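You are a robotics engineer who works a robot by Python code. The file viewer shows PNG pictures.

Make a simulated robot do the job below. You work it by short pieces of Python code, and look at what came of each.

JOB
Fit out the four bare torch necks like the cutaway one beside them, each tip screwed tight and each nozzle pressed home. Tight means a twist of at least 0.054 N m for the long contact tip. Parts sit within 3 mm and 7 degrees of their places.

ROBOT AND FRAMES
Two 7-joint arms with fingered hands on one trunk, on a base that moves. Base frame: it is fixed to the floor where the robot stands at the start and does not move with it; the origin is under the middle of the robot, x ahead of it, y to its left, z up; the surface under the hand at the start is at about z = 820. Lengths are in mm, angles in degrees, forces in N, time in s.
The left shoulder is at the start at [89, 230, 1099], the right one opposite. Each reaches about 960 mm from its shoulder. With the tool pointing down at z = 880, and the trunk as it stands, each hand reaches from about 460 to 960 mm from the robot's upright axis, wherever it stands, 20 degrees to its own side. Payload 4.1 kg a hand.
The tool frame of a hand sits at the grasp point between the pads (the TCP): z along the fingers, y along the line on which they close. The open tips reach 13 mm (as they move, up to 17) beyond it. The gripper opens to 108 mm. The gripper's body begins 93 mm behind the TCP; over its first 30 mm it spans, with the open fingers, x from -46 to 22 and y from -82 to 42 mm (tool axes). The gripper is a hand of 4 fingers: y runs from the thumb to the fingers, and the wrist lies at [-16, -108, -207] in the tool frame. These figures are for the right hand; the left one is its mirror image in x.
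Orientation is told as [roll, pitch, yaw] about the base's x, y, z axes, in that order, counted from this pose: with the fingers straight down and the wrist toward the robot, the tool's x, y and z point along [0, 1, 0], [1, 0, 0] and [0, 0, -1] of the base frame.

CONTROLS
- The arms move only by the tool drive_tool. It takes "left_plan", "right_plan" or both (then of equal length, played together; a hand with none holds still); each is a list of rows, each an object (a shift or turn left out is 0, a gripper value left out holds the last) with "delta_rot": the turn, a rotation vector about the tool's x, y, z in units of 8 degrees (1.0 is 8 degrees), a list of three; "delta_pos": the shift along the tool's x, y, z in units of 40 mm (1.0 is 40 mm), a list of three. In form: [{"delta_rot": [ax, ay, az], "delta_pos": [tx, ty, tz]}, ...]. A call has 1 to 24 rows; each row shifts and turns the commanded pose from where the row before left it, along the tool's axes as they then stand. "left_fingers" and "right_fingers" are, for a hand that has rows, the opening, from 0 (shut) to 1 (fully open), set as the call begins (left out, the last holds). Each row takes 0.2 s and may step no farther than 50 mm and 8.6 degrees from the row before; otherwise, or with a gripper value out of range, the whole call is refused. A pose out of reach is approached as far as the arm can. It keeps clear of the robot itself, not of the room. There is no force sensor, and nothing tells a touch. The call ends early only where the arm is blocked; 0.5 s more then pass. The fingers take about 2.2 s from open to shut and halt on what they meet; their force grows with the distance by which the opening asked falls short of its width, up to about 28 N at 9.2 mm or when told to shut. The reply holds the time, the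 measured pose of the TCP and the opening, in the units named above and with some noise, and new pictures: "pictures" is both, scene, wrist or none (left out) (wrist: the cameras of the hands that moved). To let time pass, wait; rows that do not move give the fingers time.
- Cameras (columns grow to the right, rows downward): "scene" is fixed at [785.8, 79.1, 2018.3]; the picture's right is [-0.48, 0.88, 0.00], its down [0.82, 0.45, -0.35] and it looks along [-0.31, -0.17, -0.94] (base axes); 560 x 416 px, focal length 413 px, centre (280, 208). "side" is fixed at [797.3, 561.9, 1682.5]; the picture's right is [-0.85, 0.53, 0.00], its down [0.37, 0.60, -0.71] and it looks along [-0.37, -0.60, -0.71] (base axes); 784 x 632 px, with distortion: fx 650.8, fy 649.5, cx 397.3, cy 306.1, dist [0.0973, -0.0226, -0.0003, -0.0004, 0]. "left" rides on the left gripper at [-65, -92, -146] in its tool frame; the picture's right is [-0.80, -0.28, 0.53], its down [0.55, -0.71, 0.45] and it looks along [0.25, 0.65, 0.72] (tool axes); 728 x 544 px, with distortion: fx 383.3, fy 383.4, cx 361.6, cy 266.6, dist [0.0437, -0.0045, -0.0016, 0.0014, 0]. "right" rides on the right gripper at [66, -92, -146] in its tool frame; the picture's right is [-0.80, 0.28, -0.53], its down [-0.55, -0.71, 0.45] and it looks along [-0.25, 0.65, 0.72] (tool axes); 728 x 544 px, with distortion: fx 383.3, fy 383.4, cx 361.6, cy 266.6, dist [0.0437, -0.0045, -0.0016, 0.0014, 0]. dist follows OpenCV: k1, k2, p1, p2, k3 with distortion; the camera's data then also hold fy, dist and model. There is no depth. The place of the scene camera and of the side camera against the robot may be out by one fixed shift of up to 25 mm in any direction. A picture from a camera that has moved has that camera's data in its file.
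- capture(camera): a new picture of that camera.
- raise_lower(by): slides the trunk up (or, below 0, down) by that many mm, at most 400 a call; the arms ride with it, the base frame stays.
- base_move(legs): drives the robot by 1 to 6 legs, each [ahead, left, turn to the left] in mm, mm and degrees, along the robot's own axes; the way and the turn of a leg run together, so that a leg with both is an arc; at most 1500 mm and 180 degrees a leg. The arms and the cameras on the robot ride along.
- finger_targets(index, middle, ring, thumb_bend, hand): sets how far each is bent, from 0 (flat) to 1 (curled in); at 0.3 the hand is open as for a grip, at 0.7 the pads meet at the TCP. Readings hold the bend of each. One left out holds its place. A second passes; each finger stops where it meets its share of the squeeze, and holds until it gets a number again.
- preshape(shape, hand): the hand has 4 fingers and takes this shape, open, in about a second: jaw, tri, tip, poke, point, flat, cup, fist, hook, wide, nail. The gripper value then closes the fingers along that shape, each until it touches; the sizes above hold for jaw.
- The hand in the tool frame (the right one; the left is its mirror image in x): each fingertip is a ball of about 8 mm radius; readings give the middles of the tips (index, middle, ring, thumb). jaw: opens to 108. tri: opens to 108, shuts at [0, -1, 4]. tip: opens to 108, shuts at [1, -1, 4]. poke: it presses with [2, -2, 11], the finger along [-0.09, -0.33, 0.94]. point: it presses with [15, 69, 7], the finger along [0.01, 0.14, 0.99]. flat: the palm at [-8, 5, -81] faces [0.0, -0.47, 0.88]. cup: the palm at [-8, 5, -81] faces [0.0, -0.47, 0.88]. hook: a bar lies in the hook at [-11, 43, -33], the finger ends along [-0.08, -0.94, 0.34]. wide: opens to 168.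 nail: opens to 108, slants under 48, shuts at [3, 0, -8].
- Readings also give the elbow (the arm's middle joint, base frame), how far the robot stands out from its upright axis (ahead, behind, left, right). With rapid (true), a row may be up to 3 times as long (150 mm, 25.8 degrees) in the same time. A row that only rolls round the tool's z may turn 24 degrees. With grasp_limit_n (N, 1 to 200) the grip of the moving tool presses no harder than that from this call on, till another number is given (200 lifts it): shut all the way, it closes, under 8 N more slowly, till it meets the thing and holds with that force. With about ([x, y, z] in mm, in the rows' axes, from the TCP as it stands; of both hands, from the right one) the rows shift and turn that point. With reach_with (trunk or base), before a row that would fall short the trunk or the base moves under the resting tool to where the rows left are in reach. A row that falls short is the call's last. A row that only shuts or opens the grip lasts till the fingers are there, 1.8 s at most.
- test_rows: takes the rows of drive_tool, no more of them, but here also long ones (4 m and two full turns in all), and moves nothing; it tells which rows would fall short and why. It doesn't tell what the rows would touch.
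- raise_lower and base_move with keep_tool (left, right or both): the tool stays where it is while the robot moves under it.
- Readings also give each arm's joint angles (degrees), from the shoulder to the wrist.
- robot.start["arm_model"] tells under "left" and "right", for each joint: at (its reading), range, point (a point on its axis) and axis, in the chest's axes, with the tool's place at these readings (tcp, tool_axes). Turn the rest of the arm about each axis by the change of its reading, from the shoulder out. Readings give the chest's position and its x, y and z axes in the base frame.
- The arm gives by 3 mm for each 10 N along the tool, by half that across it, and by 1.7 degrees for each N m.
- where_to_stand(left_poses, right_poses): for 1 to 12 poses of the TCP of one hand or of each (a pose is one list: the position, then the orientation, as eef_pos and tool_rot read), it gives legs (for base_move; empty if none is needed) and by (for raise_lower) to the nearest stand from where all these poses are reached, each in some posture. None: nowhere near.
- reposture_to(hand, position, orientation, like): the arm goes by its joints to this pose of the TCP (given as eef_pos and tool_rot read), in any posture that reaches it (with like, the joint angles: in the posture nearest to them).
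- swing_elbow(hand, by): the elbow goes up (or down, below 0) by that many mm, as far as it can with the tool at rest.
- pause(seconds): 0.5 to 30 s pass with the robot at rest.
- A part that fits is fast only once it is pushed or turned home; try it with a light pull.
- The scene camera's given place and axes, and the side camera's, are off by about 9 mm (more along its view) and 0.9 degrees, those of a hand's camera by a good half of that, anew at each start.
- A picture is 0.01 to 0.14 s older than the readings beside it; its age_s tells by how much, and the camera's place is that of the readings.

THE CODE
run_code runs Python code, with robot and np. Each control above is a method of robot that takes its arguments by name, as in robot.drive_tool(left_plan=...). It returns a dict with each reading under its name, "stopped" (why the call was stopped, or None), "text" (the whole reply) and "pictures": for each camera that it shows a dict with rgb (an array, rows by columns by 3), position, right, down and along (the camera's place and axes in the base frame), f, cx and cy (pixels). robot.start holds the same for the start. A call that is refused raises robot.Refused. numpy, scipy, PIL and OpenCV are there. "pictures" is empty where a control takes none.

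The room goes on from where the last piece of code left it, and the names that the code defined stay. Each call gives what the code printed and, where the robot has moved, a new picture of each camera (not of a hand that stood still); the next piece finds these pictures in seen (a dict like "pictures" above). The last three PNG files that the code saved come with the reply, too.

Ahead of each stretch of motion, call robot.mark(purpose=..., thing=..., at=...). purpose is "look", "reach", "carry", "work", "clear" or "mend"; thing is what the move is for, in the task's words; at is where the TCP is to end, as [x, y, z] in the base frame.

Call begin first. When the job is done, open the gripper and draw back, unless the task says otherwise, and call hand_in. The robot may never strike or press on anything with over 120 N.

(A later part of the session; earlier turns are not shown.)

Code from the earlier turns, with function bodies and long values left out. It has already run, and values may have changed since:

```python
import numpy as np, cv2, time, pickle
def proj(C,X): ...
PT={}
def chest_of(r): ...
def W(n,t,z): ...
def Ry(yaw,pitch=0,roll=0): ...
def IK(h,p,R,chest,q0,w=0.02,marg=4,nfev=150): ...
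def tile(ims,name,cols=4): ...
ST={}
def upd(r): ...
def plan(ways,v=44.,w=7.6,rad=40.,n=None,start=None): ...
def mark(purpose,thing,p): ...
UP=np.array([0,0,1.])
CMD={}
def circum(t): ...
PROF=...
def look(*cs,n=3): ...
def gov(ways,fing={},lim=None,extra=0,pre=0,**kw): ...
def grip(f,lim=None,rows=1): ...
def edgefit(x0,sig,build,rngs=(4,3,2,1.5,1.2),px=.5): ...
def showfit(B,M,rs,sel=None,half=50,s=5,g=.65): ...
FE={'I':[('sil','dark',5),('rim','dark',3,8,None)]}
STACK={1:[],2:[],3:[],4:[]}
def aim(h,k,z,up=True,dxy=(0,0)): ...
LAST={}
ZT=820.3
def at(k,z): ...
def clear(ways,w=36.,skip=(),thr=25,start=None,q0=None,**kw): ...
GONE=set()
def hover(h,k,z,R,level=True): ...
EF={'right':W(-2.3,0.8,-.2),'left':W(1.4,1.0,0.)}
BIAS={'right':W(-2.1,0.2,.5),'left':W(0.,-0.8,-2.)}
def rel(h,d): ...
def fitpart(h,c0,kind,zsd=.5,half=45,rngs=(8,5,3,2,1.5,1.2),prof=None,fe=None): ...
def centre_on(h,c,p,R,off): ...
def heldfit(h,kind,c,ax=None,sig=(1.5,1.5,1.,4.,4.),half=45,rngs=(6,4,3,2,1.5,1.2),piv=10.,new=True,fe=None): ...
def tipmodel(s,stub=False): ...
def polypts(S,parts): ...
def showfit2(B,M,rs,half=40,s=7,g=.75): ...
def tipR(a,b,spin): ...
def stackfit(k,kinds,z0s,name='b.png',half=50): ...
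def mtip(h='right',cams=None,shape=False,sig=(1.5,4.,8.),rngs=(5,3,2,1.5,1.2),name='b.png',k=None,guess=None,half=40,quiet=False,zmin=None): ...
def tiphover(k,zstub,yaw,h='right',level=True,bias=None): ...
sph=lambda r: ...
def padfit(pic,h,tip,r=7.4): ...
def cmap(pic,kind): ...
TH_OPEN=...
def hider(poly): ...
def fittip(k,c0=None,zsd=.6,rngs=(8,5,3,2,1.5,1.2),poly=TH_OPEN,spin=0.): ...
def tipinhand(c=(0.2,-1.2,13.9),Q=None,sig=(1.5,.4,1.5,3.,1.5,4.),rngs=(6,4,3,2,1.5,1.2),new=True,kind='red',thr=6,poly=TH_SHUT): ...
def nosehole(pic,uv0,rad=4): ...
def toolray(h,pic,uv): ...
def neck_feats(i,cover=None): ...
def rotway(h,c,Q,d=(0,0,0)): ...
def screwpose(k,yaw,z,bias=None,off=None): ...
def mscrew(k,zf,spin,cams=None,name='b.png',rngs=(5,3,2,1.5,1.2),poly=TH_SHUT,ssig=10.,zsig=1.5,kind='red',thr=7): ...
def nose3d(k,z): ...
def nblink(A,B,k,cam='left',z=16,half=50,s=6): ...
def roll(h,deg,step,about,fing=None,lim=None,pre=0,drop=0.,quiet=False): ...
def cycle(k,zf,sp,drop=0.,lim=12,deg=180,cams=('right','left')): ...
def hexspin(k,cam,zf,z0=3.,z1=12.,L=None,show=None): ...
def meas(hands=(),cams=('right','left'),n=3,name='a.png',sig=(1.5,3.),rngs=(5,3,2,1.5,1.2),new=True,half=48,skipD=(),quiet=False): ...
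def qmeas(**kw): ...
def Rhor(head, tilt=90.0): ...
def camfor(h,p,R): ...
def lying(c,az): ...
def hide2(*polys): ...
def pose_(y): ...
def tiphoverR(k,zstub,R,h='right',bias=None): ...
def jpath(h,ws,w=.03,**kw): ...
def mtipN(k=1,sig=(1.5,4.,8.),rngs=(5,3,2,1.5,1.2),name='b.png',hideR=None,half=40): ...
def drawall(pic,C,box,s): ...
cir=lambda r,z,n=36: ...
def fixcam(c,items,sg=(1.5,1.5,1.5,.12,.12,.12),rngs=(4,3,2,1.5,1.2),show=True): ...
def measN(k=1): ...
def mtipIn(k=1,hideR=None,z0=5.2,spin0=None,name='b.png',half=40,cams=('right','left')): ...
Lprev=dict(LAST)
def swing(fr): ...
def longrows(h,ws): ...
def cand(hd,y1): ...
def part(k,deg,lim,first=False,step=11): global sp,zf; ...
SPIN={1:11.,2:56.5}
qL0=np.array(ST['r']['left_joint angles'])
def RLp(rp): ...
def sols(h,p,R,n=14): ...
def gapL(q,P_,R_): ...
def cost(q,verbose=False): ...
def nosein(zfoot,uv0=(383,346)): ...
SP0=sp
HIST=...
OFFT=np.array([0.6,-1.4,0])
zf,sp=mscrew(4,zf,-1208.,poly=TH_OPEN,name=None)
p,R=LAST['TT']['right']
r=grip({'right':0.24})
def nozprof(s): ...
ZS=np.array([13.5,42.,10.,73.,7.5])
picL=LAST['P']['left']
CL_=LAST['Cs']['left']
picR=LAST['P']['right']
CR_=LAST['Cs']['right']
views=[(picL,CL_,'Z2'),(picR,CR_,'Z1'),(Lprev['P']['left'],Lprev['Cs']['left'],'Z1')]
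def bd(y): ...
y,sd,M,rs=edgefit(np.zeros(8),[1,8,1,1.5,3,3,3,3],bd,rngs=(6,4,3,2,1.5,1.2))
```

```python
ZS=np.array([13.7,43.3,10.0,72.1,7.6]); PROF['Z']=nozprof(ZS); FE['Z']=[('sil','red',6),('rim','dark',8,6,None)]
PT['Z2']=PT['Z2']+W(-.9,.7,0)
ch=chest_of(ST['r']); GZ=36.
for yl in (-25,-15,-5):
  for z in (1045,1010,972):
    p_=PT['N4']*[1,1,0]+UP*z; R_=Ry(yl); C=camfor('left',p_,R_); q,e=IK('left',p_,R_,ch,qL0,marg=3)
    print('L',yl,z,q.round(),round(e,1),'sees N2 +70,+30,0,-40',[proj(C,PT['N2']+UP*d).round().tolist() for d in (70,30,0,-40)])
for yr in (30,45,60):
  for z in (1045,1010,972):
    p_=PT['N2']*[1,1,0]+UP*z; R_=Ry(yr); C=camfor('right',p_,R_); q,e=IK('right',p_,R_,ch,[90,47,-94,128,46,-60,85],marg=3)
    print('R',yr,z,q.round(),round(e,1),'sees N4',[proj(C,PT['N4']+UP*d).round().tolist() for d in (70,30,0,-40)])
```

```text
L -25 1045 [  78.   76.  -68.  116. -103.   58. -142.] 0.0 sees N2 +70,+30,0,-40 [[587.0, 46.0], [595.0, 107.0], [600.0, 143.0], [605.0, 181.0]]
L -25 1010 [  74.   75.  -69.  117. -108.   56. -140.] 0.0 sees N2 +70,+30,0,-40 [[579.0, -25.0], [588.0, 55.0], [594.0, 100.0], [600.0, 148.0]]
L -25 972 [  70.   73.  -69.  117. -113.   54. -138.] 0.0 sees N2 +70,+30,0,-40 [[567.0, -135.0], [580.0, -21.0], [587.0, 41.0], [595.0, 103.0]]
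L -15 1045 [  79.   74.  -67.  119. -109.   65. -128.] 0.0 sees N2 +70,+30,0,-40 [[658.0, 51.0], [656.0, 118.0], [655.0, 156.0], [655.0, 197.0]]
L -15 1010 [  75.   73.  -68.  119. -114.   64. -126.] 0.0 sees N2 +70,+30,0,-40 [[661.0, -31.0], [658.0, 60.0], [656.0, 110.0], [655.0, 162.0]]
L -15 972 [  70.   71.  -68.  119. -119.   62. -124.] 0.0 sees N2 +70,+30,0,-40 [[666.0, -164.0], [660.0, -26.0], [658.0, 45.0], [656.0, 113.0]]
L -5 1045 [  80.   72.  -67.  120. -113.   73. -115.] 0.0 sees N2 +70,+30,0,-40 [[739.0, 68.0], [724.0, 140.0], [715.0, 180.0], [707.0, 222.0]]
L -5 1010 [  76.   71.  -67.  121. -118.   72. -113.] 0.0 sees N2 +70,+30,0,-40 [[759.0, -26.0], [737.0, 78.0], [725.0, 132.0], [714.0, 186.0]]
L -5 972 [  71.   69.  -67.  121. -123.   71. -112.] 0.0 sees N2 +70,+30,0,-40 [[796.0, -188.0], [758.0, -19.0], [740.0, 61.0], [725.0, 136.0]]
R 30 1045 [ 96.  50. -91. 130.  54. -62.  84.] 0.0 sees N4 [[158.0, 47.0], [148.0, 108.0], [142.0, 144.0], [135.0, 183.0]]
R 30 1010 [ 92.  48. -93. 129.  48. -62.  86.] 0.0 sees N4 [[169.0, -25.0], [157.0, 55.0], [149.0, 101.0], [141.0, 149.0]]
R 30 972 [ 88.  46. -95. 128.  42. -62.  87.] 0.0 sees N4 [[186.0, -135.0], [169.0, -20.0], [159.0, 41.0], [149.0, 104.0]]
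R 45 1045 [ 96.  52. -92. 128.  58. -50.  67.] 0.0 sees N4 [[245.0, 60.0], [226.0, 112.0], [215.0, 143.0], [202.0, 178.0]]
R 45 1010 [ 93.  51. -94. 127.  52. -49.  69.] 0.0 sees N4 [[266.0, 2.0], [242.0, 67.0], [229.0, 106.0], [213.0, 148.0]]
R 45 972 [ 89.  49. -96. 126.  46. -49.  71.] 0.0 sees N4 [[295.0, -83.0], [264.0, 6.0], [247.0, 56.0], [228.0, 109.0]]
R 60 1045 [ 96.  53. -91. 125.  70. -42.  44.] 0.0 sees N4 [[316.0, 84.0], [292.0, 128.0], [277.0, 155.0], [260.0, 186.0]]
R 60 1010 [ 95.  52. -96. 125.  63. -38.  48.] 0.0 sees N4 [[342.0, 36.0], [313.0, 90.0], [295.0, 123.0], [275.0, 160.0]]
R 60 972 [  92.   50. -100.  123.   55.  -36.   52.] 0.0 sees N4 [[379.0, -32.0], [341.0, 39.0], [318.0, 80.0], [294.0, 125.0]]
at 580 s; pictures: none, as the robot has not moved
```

```python
OFFZ=np.array([0,0.,4.])
def zway(h,k,R,dz=0.,e=None): return (at(k,ZT+GZ+dz)-R@OFFZ-(EF[h] if e is None else e),R)
for yr,yl in ((45,20),(60,20),(60,35),(75,20)):
    gR=zway('right','Z2',Ry(yr),e=W(0,1,0)); gL=zway('left','Z3',Ry(yl),e=W(1.5,0,-2))
    ways={'right':[(CMD['right'][0]+UP*42,Ry(-52)),(W(500,-25,1025),Ry(yr-55)),(gR[0]+UP*100,Ry(yr-12)),(gR[0]+UP*56,gR[1])],
          'left':[(W(570,150,985),RLp((-15,2,yl-12))),(gL[0]+UP*85,gL[1]),(gL[0]+UP*56,gL[1])]}
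    print(yr,yl); qe=clear(ways,w=50,thr=20,skip=('Z2','Z3'))
    print(robot.test_rows(**plan(ways,start=CMD))['text'][:150].replace('\n',' | '))
    clear({'right':[gR],'left':[gL]},w=50,thr=20,skip=('Z2','Z3'),start={h:w_[-1] for h,w_ in ways.items()},q0=qe)
```

```text
45 20
16 rows; end q {'right': [103.0, 9.0, -105.0, 109.0, 42.0, -53.0, 102.0], 'left': [37.0, 74.0, -35.0, 107.0, -131.0, 74.0, -120.0]} near: {('right', 'thumb2', 'N4'): (18, 0), ('right', 'idx2', 'N4'): (17, 4), ('LR', 'cam', 'cam'): (8, 5), ('LR', 'cam', 'palm'): (16, 12)}
every row is in reach | left fingertips at the last pose, as now bent (base frame): [[645.0, -36.0, 912.0], [643.0, -18.0, 913.0], [609.0, -2.0, 977.0],
2 rows; end q {'right': [97.0, 6.0, -108.0, 105.0, 36.0, -53.0, 103.0], 'left': [33.0, 71.0, -37.0, 105.0, -136.0, 70.0, -119.0]} near: {('LR', 'cam', 'palm'): (27, 0)}
60 20
18 rows; end q {'right': [101.0, 12.0, -105.0, 108.0, 42.0, -42.0, 87.0], 'left': [37.0, 74.0, -35.0, 107.0, -131.0, 74.0, -120.0]} near: {('right', 'thumb2', 'N4'): (18, 0), ('right', 'idx2', 'N4'): (18, 5), ('LR', 'cam', 'cam'): (16, 5), ('LR', 'cam', 'palm'): (11, 14)}
every row is in reach | left fingertips at the last pose, as now bent (base frame): [[645.0, -36.0, 912.0], [643.0, -18.0, 913.0], [609.0, -2.0, 977.0],
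2 rows; end q {'right': [94.0, 9.0, -108.0, 104.0, 35.0, -42.0, 87.0], 'left': [33.0, 71.0, -37.0, 105.0, -136.0, 70.0, -119.0]} near: {('LR', 'cam', 'palm'): (26, 0)}
60 35
18 rows; end q {'right': [101.0, 12.0, -105.0, 108.0, 42.0, -42.0, 87.0], 'left': [41.0, 71.0, -37.0, 108.0, -136.0, 86.0, -106.0]} near: {('right', 'thumb2', 'N4'): (18, 0), ('right', 'idx2', 'N4'): (18, 5), ('LR', 'cam', 'cam'): (7, 5), ('LR', 'cam', 'palm'): (22, 13)}
every row is in reach | left fingertips at the last pose, as now bent (base frame): [[646.0, -29.0, 912.0], [640.0, -12.0, 913.0], [602.0, -5.0, 977.0],
2 rows; end q {'right': [94.0, 9.0, -108.0, 104.0, 35.0, -42.0, 87.0], 'left': [37.0, 68.0, -39.0, 106.0, -141.0, 81.0, -104.0]} near: {}
75 20
20 rows; end q {'right': [102.0, 13.0, -106.0, 106.0, 47.0, -30.0, 69.0], 'left': [37.0, 74.0, -35.0, 107.0, -131.0, 74.0, -120.0]} near: {('right', 'thumb2', 'N4'): (18, 0), ('right', 'idx2', 'N4'): (19, 0), ('LR', 'cam', 'cam'): (22, 5), ('LR', 'cam', 'palm'): (8, 16)}
every row is in reach | left fingertips at the last pose, as now bent (base frame): [[645.0, -36.0, 912.0], [643.0, -18.0, 913.0], [609.0, -2.0, 977.0],
2 rows; end q {'right': [94.0, 10.0, -108.0, 102.0, 41.0, -31.0, 69.0], 'left': [34.0, 71.0, -37.0, 105.0, -136.0, 70.0, -119.0]} near: {('LR', 'cam', 'palm'): (27, 1)}
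at 580 s; pictures: scene, side
```

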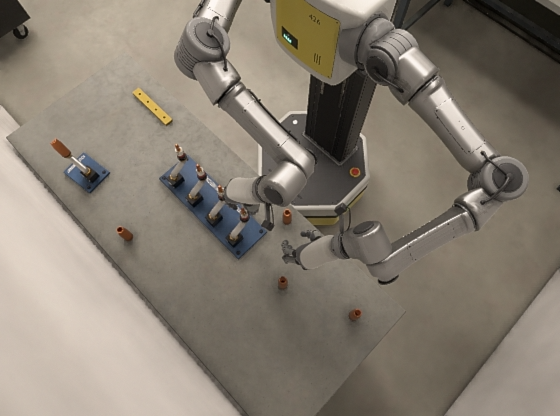

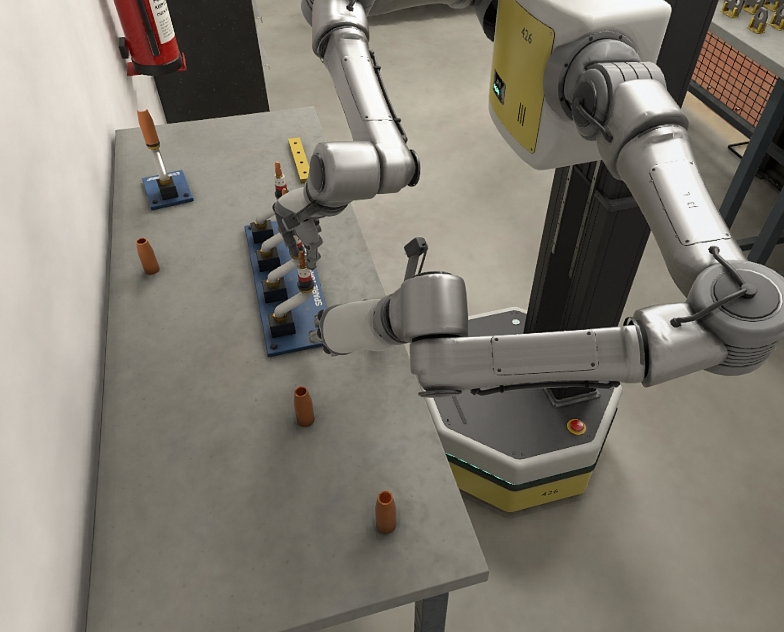

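```python
yr,yl=45,35
gR=zway('right','Z2',Ry(yr),e=W(0,1,0)); gL=zway('left','Z4',Ry(yl),e=W(1.5,0,-2))
ways={'right':[(CMD['right'][0]+UP*42,Ry(-54)),(W(505,-30,1025),Ry(yr-60)),(gR[0]+UP*100,Ry(yr-14)),(gR[0]+UP*56,gR[1])],
      'left':[(W(520,260,975),RLp((-22,3,12))),(gL[0]+UP*90,RLp((-6,0,yl-4))),(gL[0]+UP*56,gL[1])]}
qe=clear(ways,w=50,thr=25,skip=('Z2','Z4'))
t=robot.test_rows(**plan(ways,start=CMD)); print(t['text'][:250].replace('\n',' | '))
clear({'right':[gR],'left':[gL]},w=50,thr=25,skip=('Z2','Z4'),start={h:w_[-1] for h,w_ in ways.items()},q0=qe)
```

```text
16 rows; end q {'right': [103.0, 9.0, -105.0, 109.0, 42.0, -53.0, 102.0], 'left': [7.0, 93.0, -17.0, 99.0, -119.0, 55.0, -123.0]} near: {('right', 'thumb2', 'N4'): (19, 0), ('right', 'idx2', 'N4'): (17, 4)}
every row is in reach | left fingertips at the last pose, as now bent (base frame): [[630.0, 188.0, 912.0], [624.0, 205.0, 913.0], [586.0, 211.0, 977.0], [578.0, 182.0, 914.0]] | right fingertips at the last pose, as now bent (base frame): [[461.0, -98.0
2 rows; end q {'right': [97.0, 6.0, -109.0, 105.0, 36.0, -53.0, 104.0], 'left': [7.0, 87.0, -20.0, 97.0, -126.0, 53.0, -122.0]} near: {}
at 580 s; pictures: scene, side
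```

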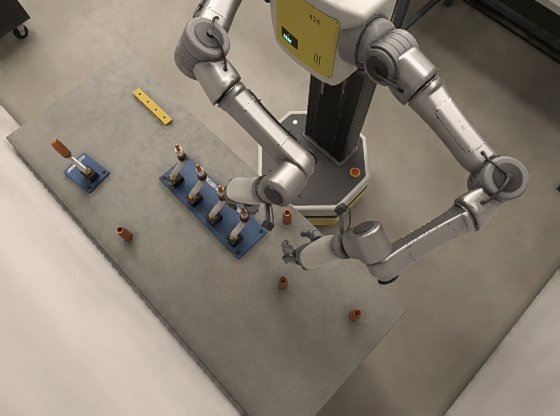

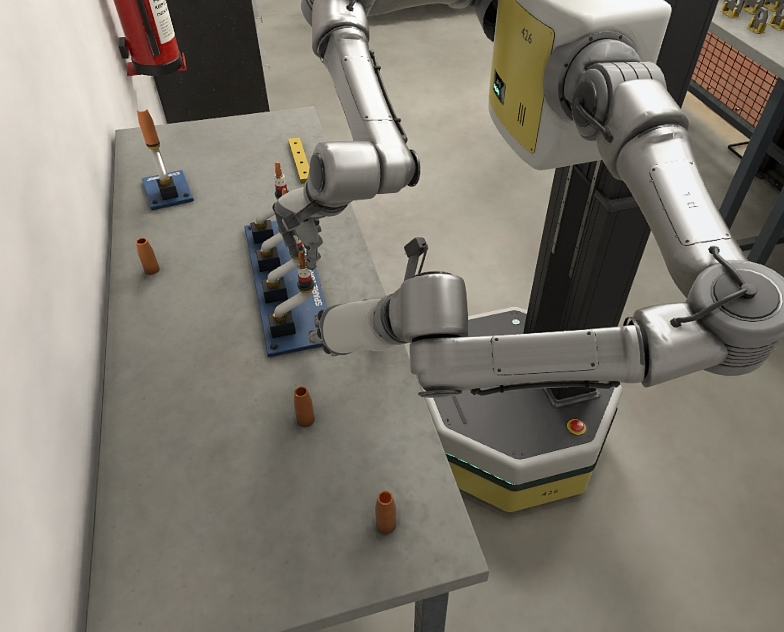

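```python
mark('reach','nozzle',gR[0])
upd(robot.preshape(shape='tri',hand='right'))
r=gov(ways,fing={'right':0.46,'left':0.46},extra=1)
look('right','left',n=3); ims=[]; ZF={}
for h,k in (('right','Z2'),('left','Z4')):
    c,p,R,im=fitpart(h,at(k,ZT),'Z',zsd=.4,half=60); ims+=im; ZF[h]=(c,p,R)
tile(ims,'a.png',2); print(r['right_fingertips'],r['left_fingertips'])
```

```text
right at [454.09  21.29 918.6 ] [-0.02  0.1  44.03] err [1.62 2.38 2.3 ] w 49.4 t 585.5
left at [523.44 351.22 917.77] [ 0.07 -0.06 34.83] err [ 1.47  0.69 -0.53] w 48.1 t 585.5
right Z at [453.01  20.15 820.1 ] moved [ 0.54  0.24 -0.2 ] sd [0.2  0.05 0.28] inl 175 of 216 in tool [-0.03 -1.39 98.51] tool-cmd [1.62 2.38 2.3 ]
left Z at [521.67 350.99 820.88] moved [-1.8   0.45  0.58] sd [0.09 0.13 0.24] inl 215 of 275 in tool [ 0.7  -1.68 96.89] tool-cmd [ 1.47  0.69 -0.53]
[[8.6, 33.4, 4.8], [-9.2, 31.3, 4.2], [-27.4, -8.3, -60.2], [-3.7, -32.2, 3.6]] [[-9.7, 32.2, 5.8], [9.5, 33.2, 4.3], [26.7, -8.0, -59.4], [2.9, -33.7, 3.2]]
at 586 s; pictures: scene, right, left, side, a.png
```

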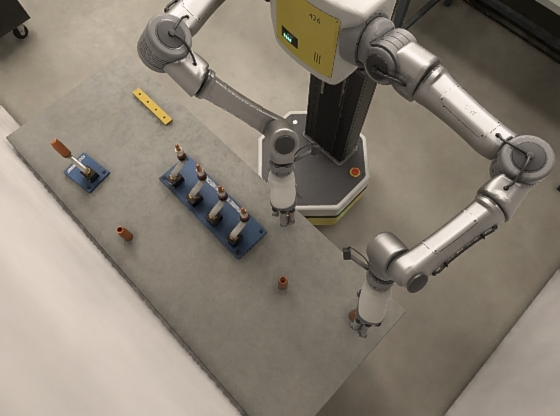

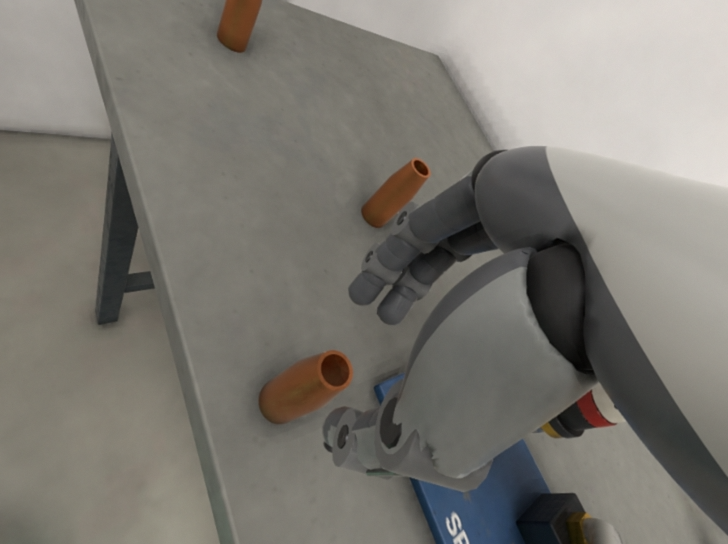

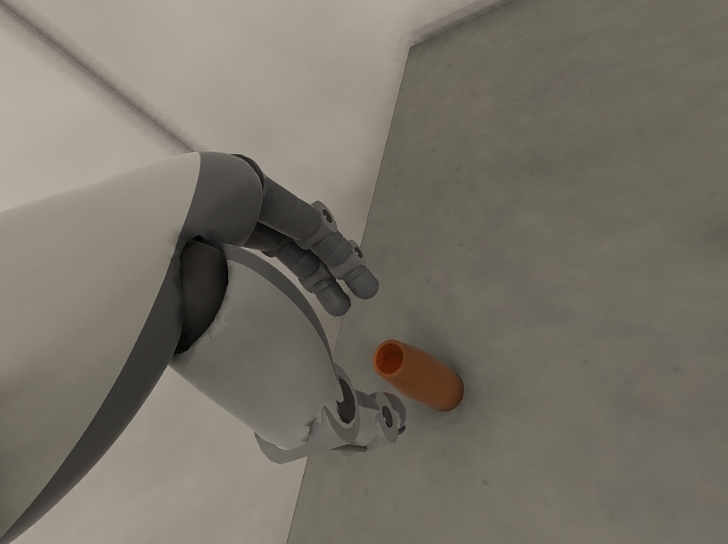

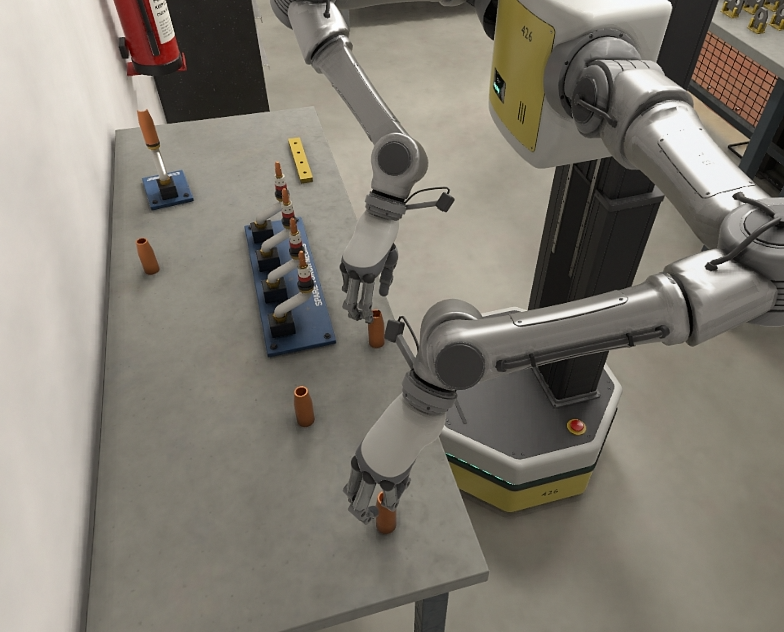

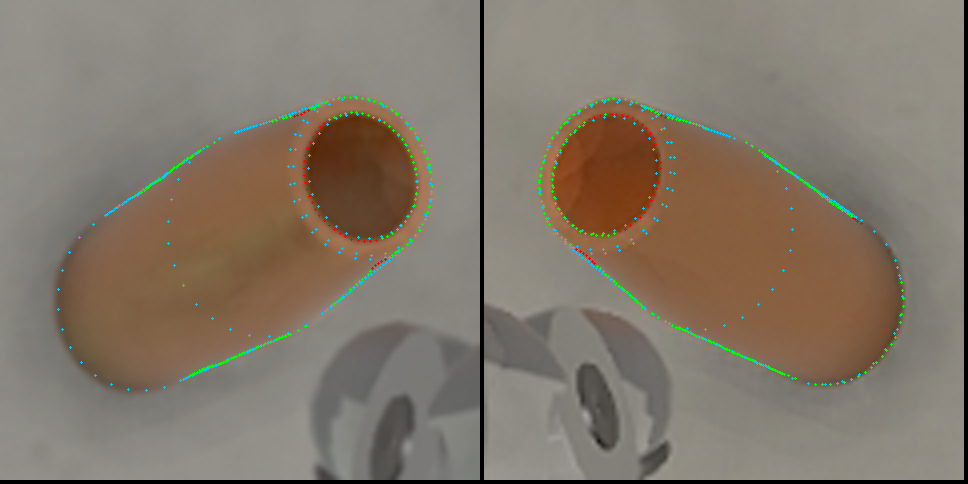

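```python
ZS[4]=7.3; PROF['Z']=nozprof(ZS)
ways={h:[centre_on(h,*ZF[h],(0,-0.2,GZ+4))] for h in ZF}
r=gov(ways,v=14,extra=1)
look('right','left',n=3); ims=[]
for h in ('right','left'):
    c,p,R,im=fitpart(h,ZF[h][0]*[1,1,0]+UP*ZT,'Z',zsd=.5,half=70); ims+=im; ZF[h]=(c,p,R)
tile(ims,'a.png',2)
```

```text
right at [451.24  20.45 860.  ] [-0.09  0.09 44.03] err [-0.34  2.48  2.2 ] w 49.4 t 587.1
left at [521.44 351.19 861.13] [ 0.02 -0.   34.82] err [ 1.08  0.84 -0.29] w 48.1 t 587.1
right Z at [452.59  19.54 820.57] moved [-0.42 -0.6   0.27] sd [0.19 0.04 0.18] inl 147 of 159 in tool [-1.53  0.4  39.43] tool-cmd [-0.34  2.48  2.2 ]
left Z at [521.32 349.81 821.45] moved [-0.35 -1.18  1.15] sd [0.08 0.11 0.16] inl 166 of 173 in tool [-1.09 -0.89 39.68] tool-cmd [ 1.08  0.84 -0.29]
at 587 s; pictures: scene, right, left, side, a.png
```

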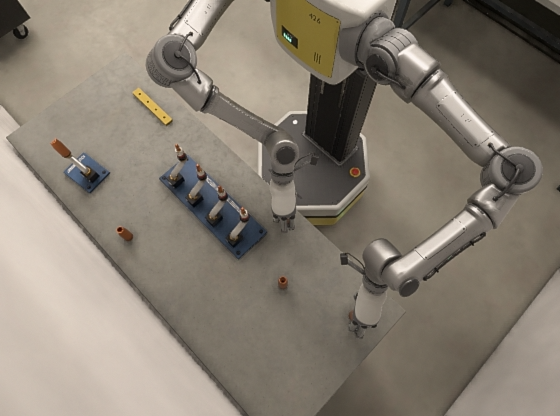

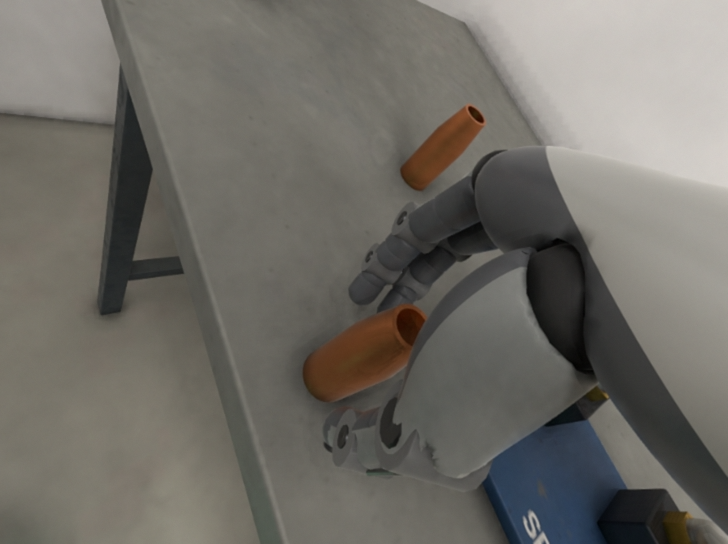

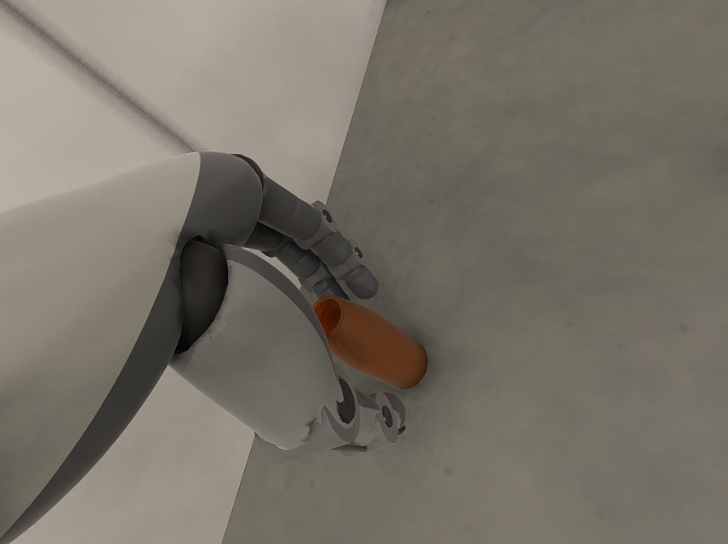

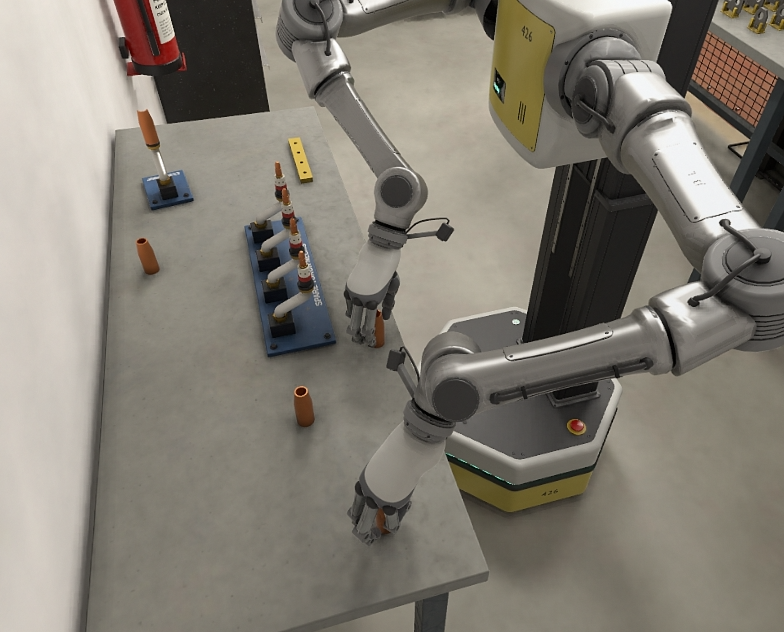

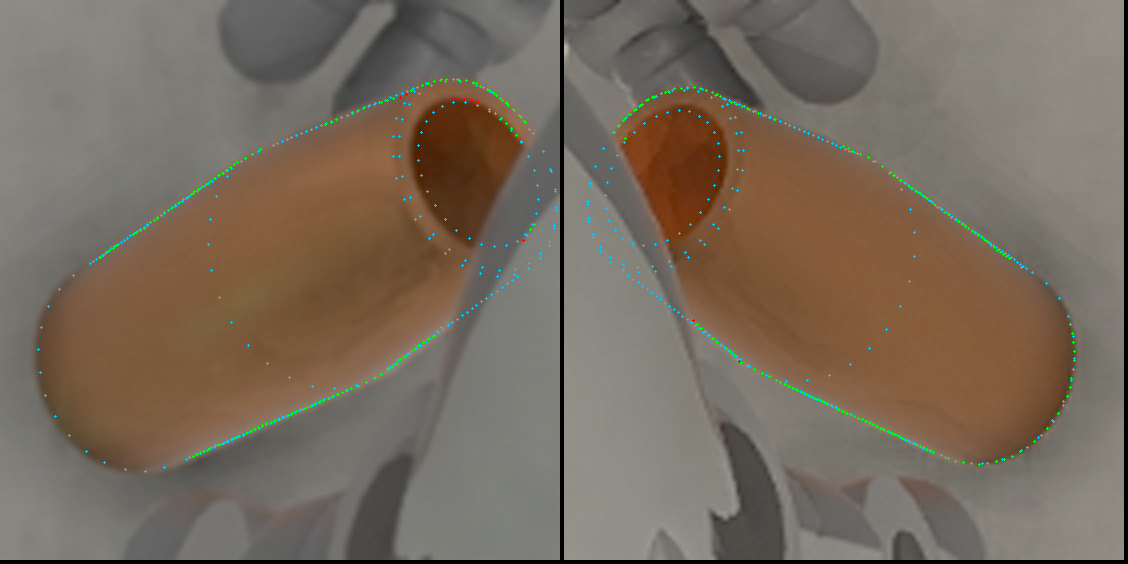

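```python
r=grip({'right':0,'left':0},lim=12,rows=4)
r=gov({h:[rel(h,(0,0,25))] for h in ('right','left')},v=12)
print(r['right_fingertips'],circum(r['right_fingertips']),r['left_fingertips'],circum(r['left_fingertips']))
ims=[]
for h in ('right','left'):
    c,p,R=ZF[h]; ims+=heldfit(h,'Z',R.T@(c-p),sig=(1.5,1.5,.7,3,3),half=70,piv=36.)
tile(ims,'a.png',2)
```

```text
right w 17.6 tips [[10.0, 13.5, 4.7], [-9.4, 16.1, 4.1], [-27.0, -4.5, -71.4], [-1.0, -21.0, 3.4]] circum (array([-1.91, -1.71]), np.float64(19.31597933597277)) err [-0.2   2.43  1.99] t 590.6 None
left w 19.9 tips [[-9.7, 16.2, 4.2], [10.7, 16.0, 4.3], [27.1, -3.9, -71.3], [0.4, -20.0, 2.7]] circum (array([ 0.34, -0.51]), np.float64(19.491549541073766)) err [ 1.82  1.32 -0.36] t 590.6 None
right at [453.12  20.41 886.92] [-0.03  0.12 44.06] err [1.55 2.44 4.12] w 16.8 t 591.9
left at [525.68 351.18 884.63] [ 0.05 -0.03 34.86] err [ 5.32  0.83 -1.78] w 18.5 t 591.9
[[9.6, 14.2, 5.0], [-9.2, 15.8, 3.8], [-27.0, -4.5, -71.4], [-1.0, -21.0, 3.4]] (array([-1.22, -1.74]), np.float64(19.264896964203665)) [[-9.9, 16.2, 5.0], [10.7, 16.0, 4.3], [27.1, -3.9, -71.3], [0.4, -20.0, 2.7]] (array([ 0.24, -0.48]), np.float64(19.520192848134613))
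right Z in hand [-1.76 -3.36 39.49] axis (deg in x,y) [1.52 1.22] sd [0.21 0.35 0.58 0.23 0.14] inl 97 of 148
left Z in hand [-0.59 -3.1  39.77] axis (deg in x,y) [-0.98  1.15] sd [0.21 0.39 0.6  0.28 0.18] inl 121 of 141
at 592 s; pictures: scene, right, left, side, a.png
```

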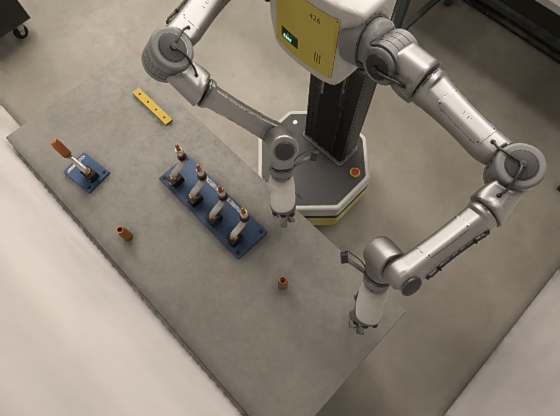

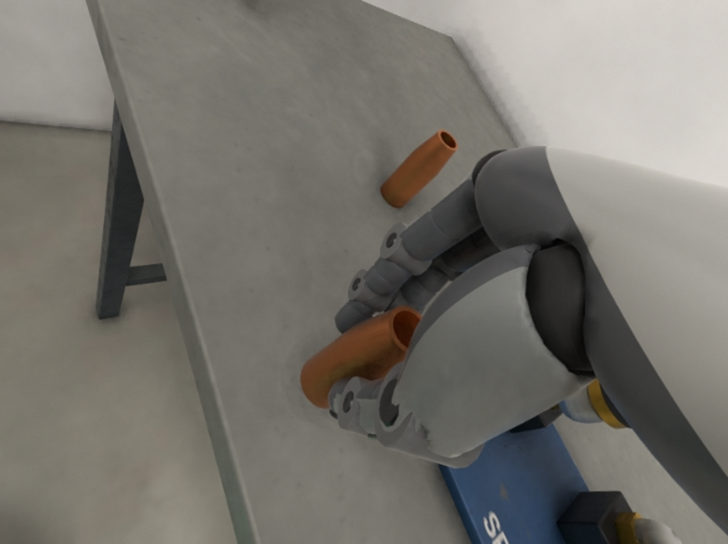

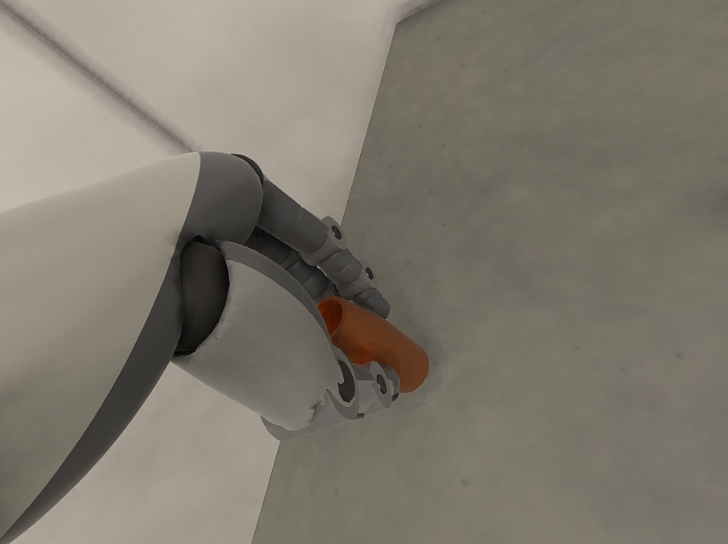

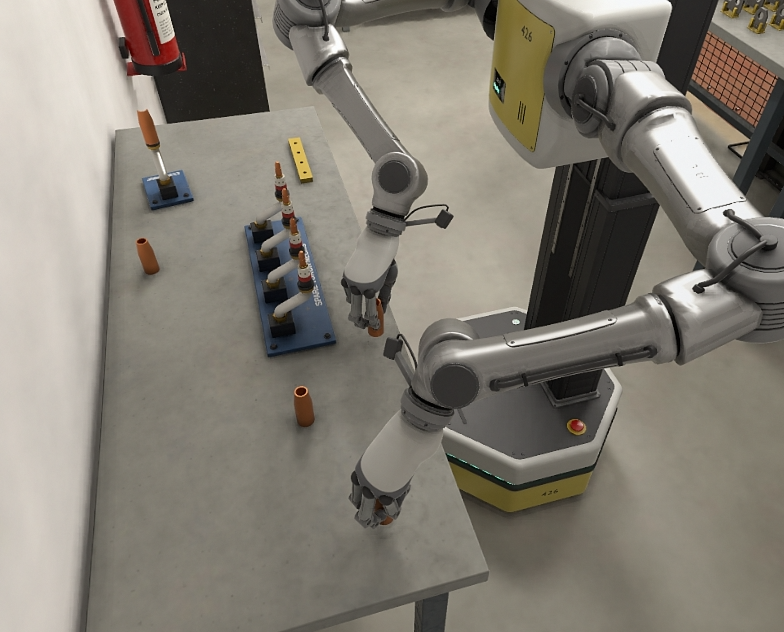

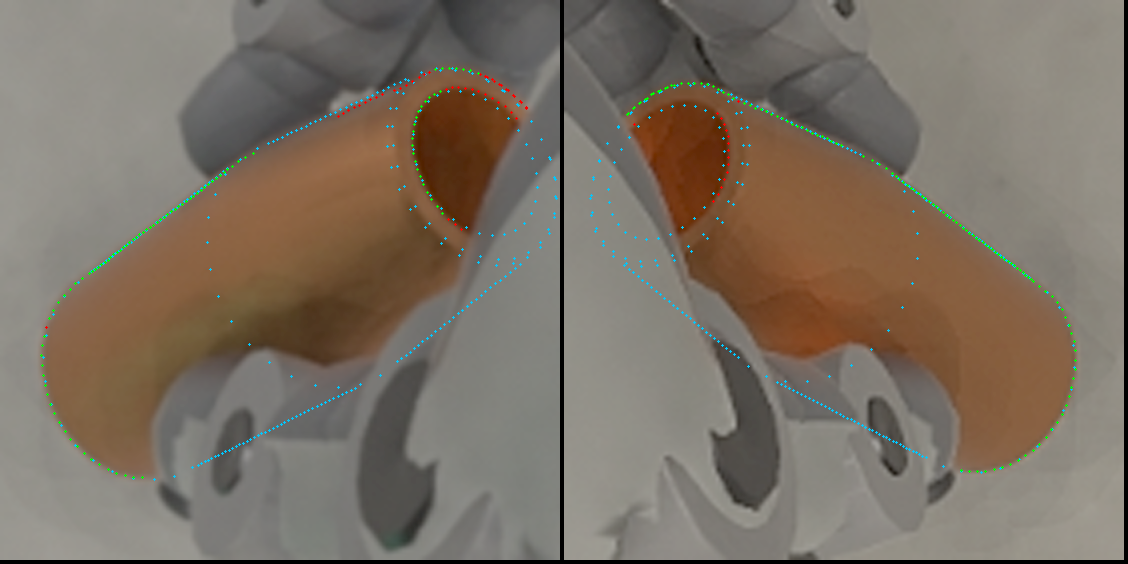

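```python
GONE.update(['Z2','Z4']) if isinstance(GONE,set) else None
BIAS['right']=W(-0.3,1.5,1.8); BIAS['left']=W(1.4,0.3,-2.4)
hR=hover('right',2,38,Ry(45)); hL=hover('left',4,38,Ry(-22))
ways={'right':[(W(458,-40,1000),Ry(45)),(W(505,-190,1068),Ry(45)),(hR[0]+UP*14,hR[1]),hR],
      'left':[(W(525,300,990),Ry(28)),(W(550,60,1068),Ry(-8)),(hL[0]+UP*14,hL[1]),hL]}
qe=clear(ways,w=20,thr=25,v=34)
t=robot.test_rows(**plan(ways,start=CMD,v=34)); print(t['text'][:250].replace('\n',' | '),GONE)
```

```text
16 rows; end q {'right': [107.0, 52.0, -107.0, 128.0, 53.0, -38.0, 76.0], 'left': [52.0, 64.0, -31.0, 117.0, -112.0, 80.0, -146.0]} near: {}
every row is in reach | left fingertips at the last pose, as now bent (base frame): [[529.0, -219.0, 1045.0], [542.0, -203.0, 1046.0], [536.0, -176.0, 1120.0], [508.0, -188.0, 1046.0]] | right fingertips at the last pose, as now bent (base frame): [[478. {'Z2', 'Z4'}
at 592 s; pictures: scene, side
```

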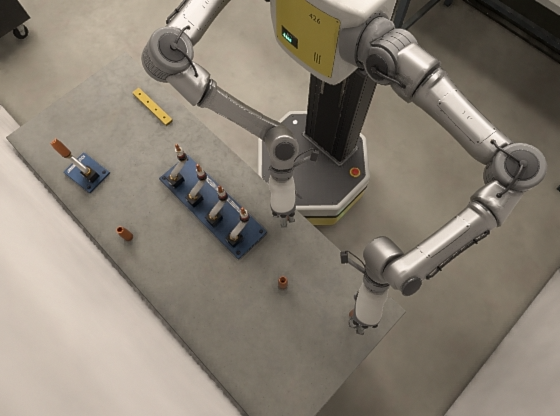

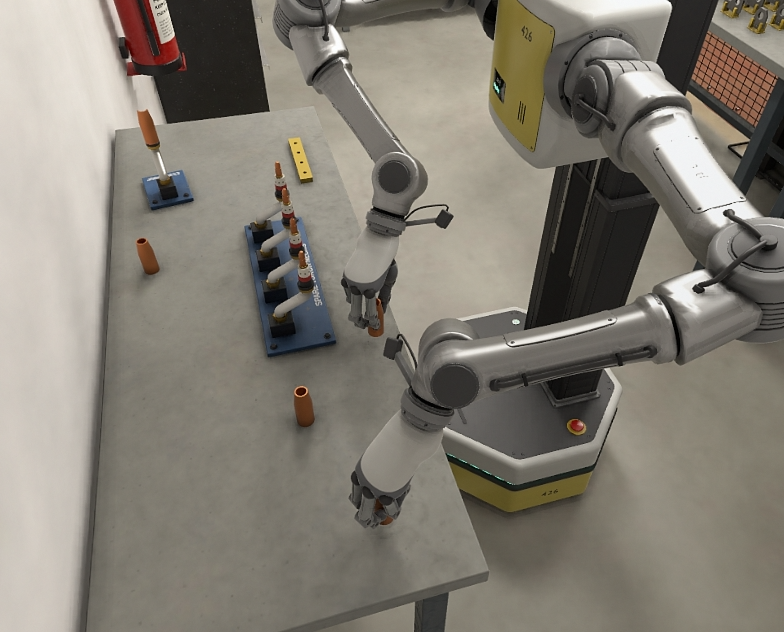

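```python
mark('carry','nozzle',hR[0])
r=gov(ways,v=34,extra=1)
meas(['right','left'],half=70)
```

```text
right at [ 556.59 -223.26 1047.33] [ 1.63 -1.3  44.05] err [-1.16  1.27  0.69] w 16.9 t 595.8
left at [ 559.09  -45.45 1050.43] [ -1.04  -1.27 -21.99] err [ 1.4  -0.21 -0.64] w 19.0 t 595.8
right cam fix [-0.69 -0.14  0.01] [ 0.08 -0.02  0.11] sd [0.38 0.34 0.34] true-cmd [-1.86  1.54  0.77] pts 209
left cam fix [ 0.85 -0.48 -1.34] [-0.07  0.01 -0.06] sd [0.33 0.24 0.27] true-cmd [ 2.24 -0.99 -2.04] pts 253
right Z vs N2 [-1.6   0.6  35.82] tilt [0.95 0.5 ] moved in hand [0.25 0.24 1.16] [0.74 0.5 ] sd [0.04 0.03 0.08 0.07 0.07] pts [(0, 89), (0, 22), (1, 104)]
left Z vs N4 [ 1.42 -1.43 36.87] tilt [-0.47  0.57] moved in hand [0.21 0.48 1.5 ] [-0.3   0.63] sd [0.04 0.03 0.06 0.08 0.08] pts [(0, 160), (0, 35), (1, 116), (1, 33)]
at 596 s; pictures: scene, right, left, side, a.png
```

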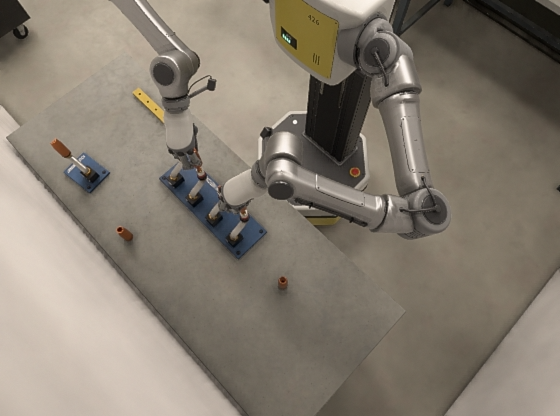

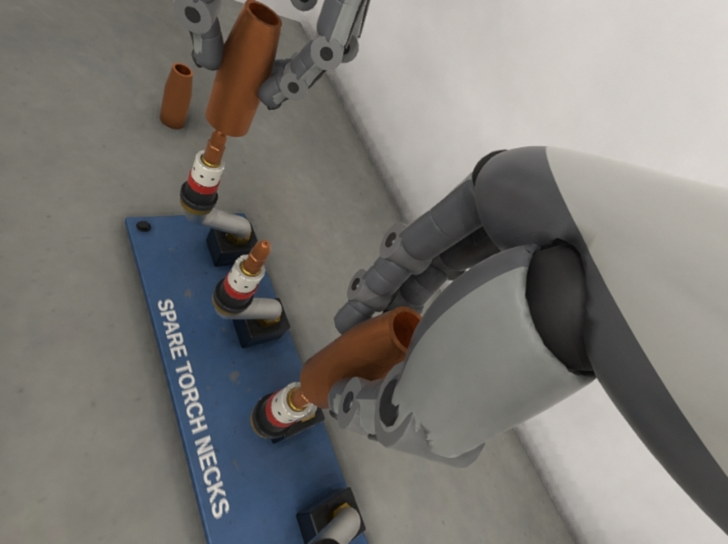

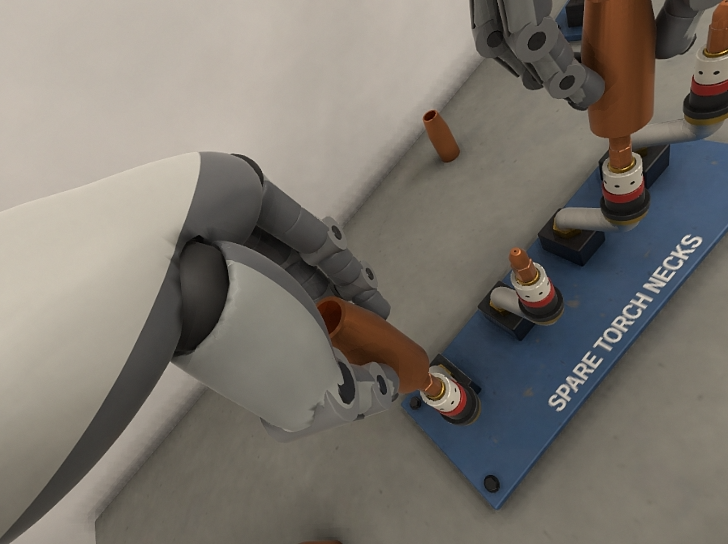

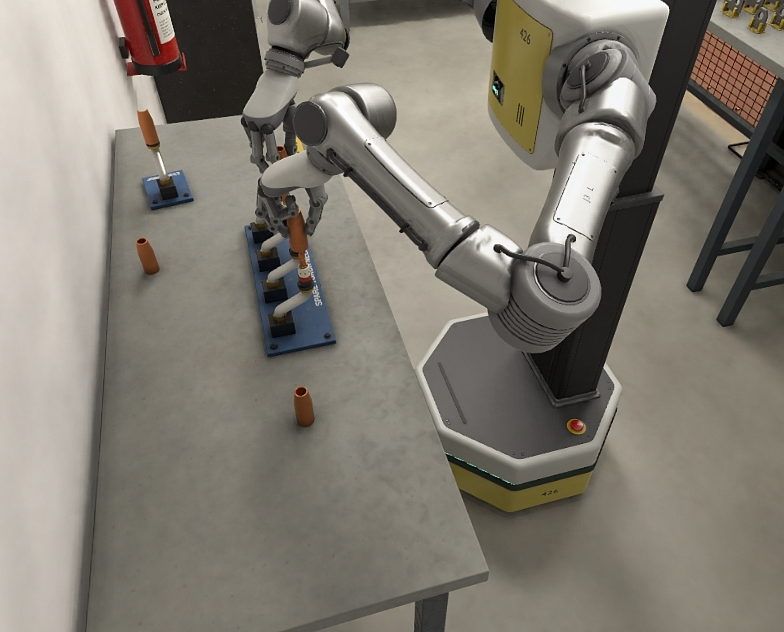

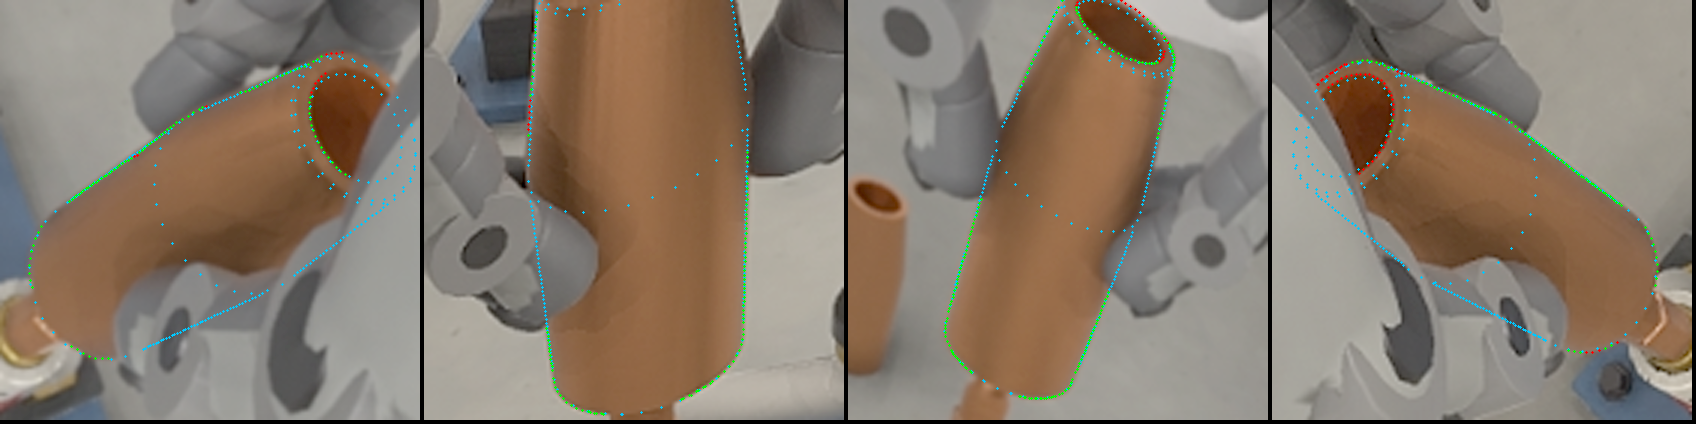

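```python
KK={'right':2,'left':4}
r=gov({h:[aim(h,k,22),aim(h,k,2.5)] for h,k in KK.items()},v=7,w=2,rad=6)
meas(['right','left'],half=70,skipD=(2,4),sig=(1.,1.))
```

```text
right at [ 556.91 -223.07 1014.09] [ 0.64 -1.11 44.06] err [-2.09  1.4   0.74] w 16.9 t 597.7
left at [ 556.7   -42.14 1016.36] [ -0.24  -1.59 -22.  ] err [ 0.86  2.02 -0.35] w 19.0 t 597.7
right cam fix [ 0.93 -0.21 -0.95] [ 0.02 -0.03  0.12] sd [0.37 0.31 0.35] true-cmd [-1.14  1.48 -0.14] pts 141
left cam fix [-0.2  -0.61 -0.26] [-0.04 -0.   -0.06] sd [0.37 0.22 0.31] true-cmd [ 0.69  1.19 -0.62] pts 175
right Z vs N2 [ 0.68 -0.14  2.05] tilt [-0.06 -0.22] moved in hand [-0.   -0.13 -0.43] [-0.11 -0.16] sd [0.04 0.04 0.08 0.09 0.07] pts [(0, 69), (0, 24), (1, 115)]
left Z vs N4 [-1.5   1.86  2.99] tilt [-0.89 -0.3 ] moved in hand [-0.38  0.16  0.91] [-1.07 -0.25] sd [0.05 0.03 0.07 0.08 0.08] pts [(0, 150), (0, 22), (1, 95), (1, 23)]
at 598 s; pictures: scene, right, left, side, a.png
```

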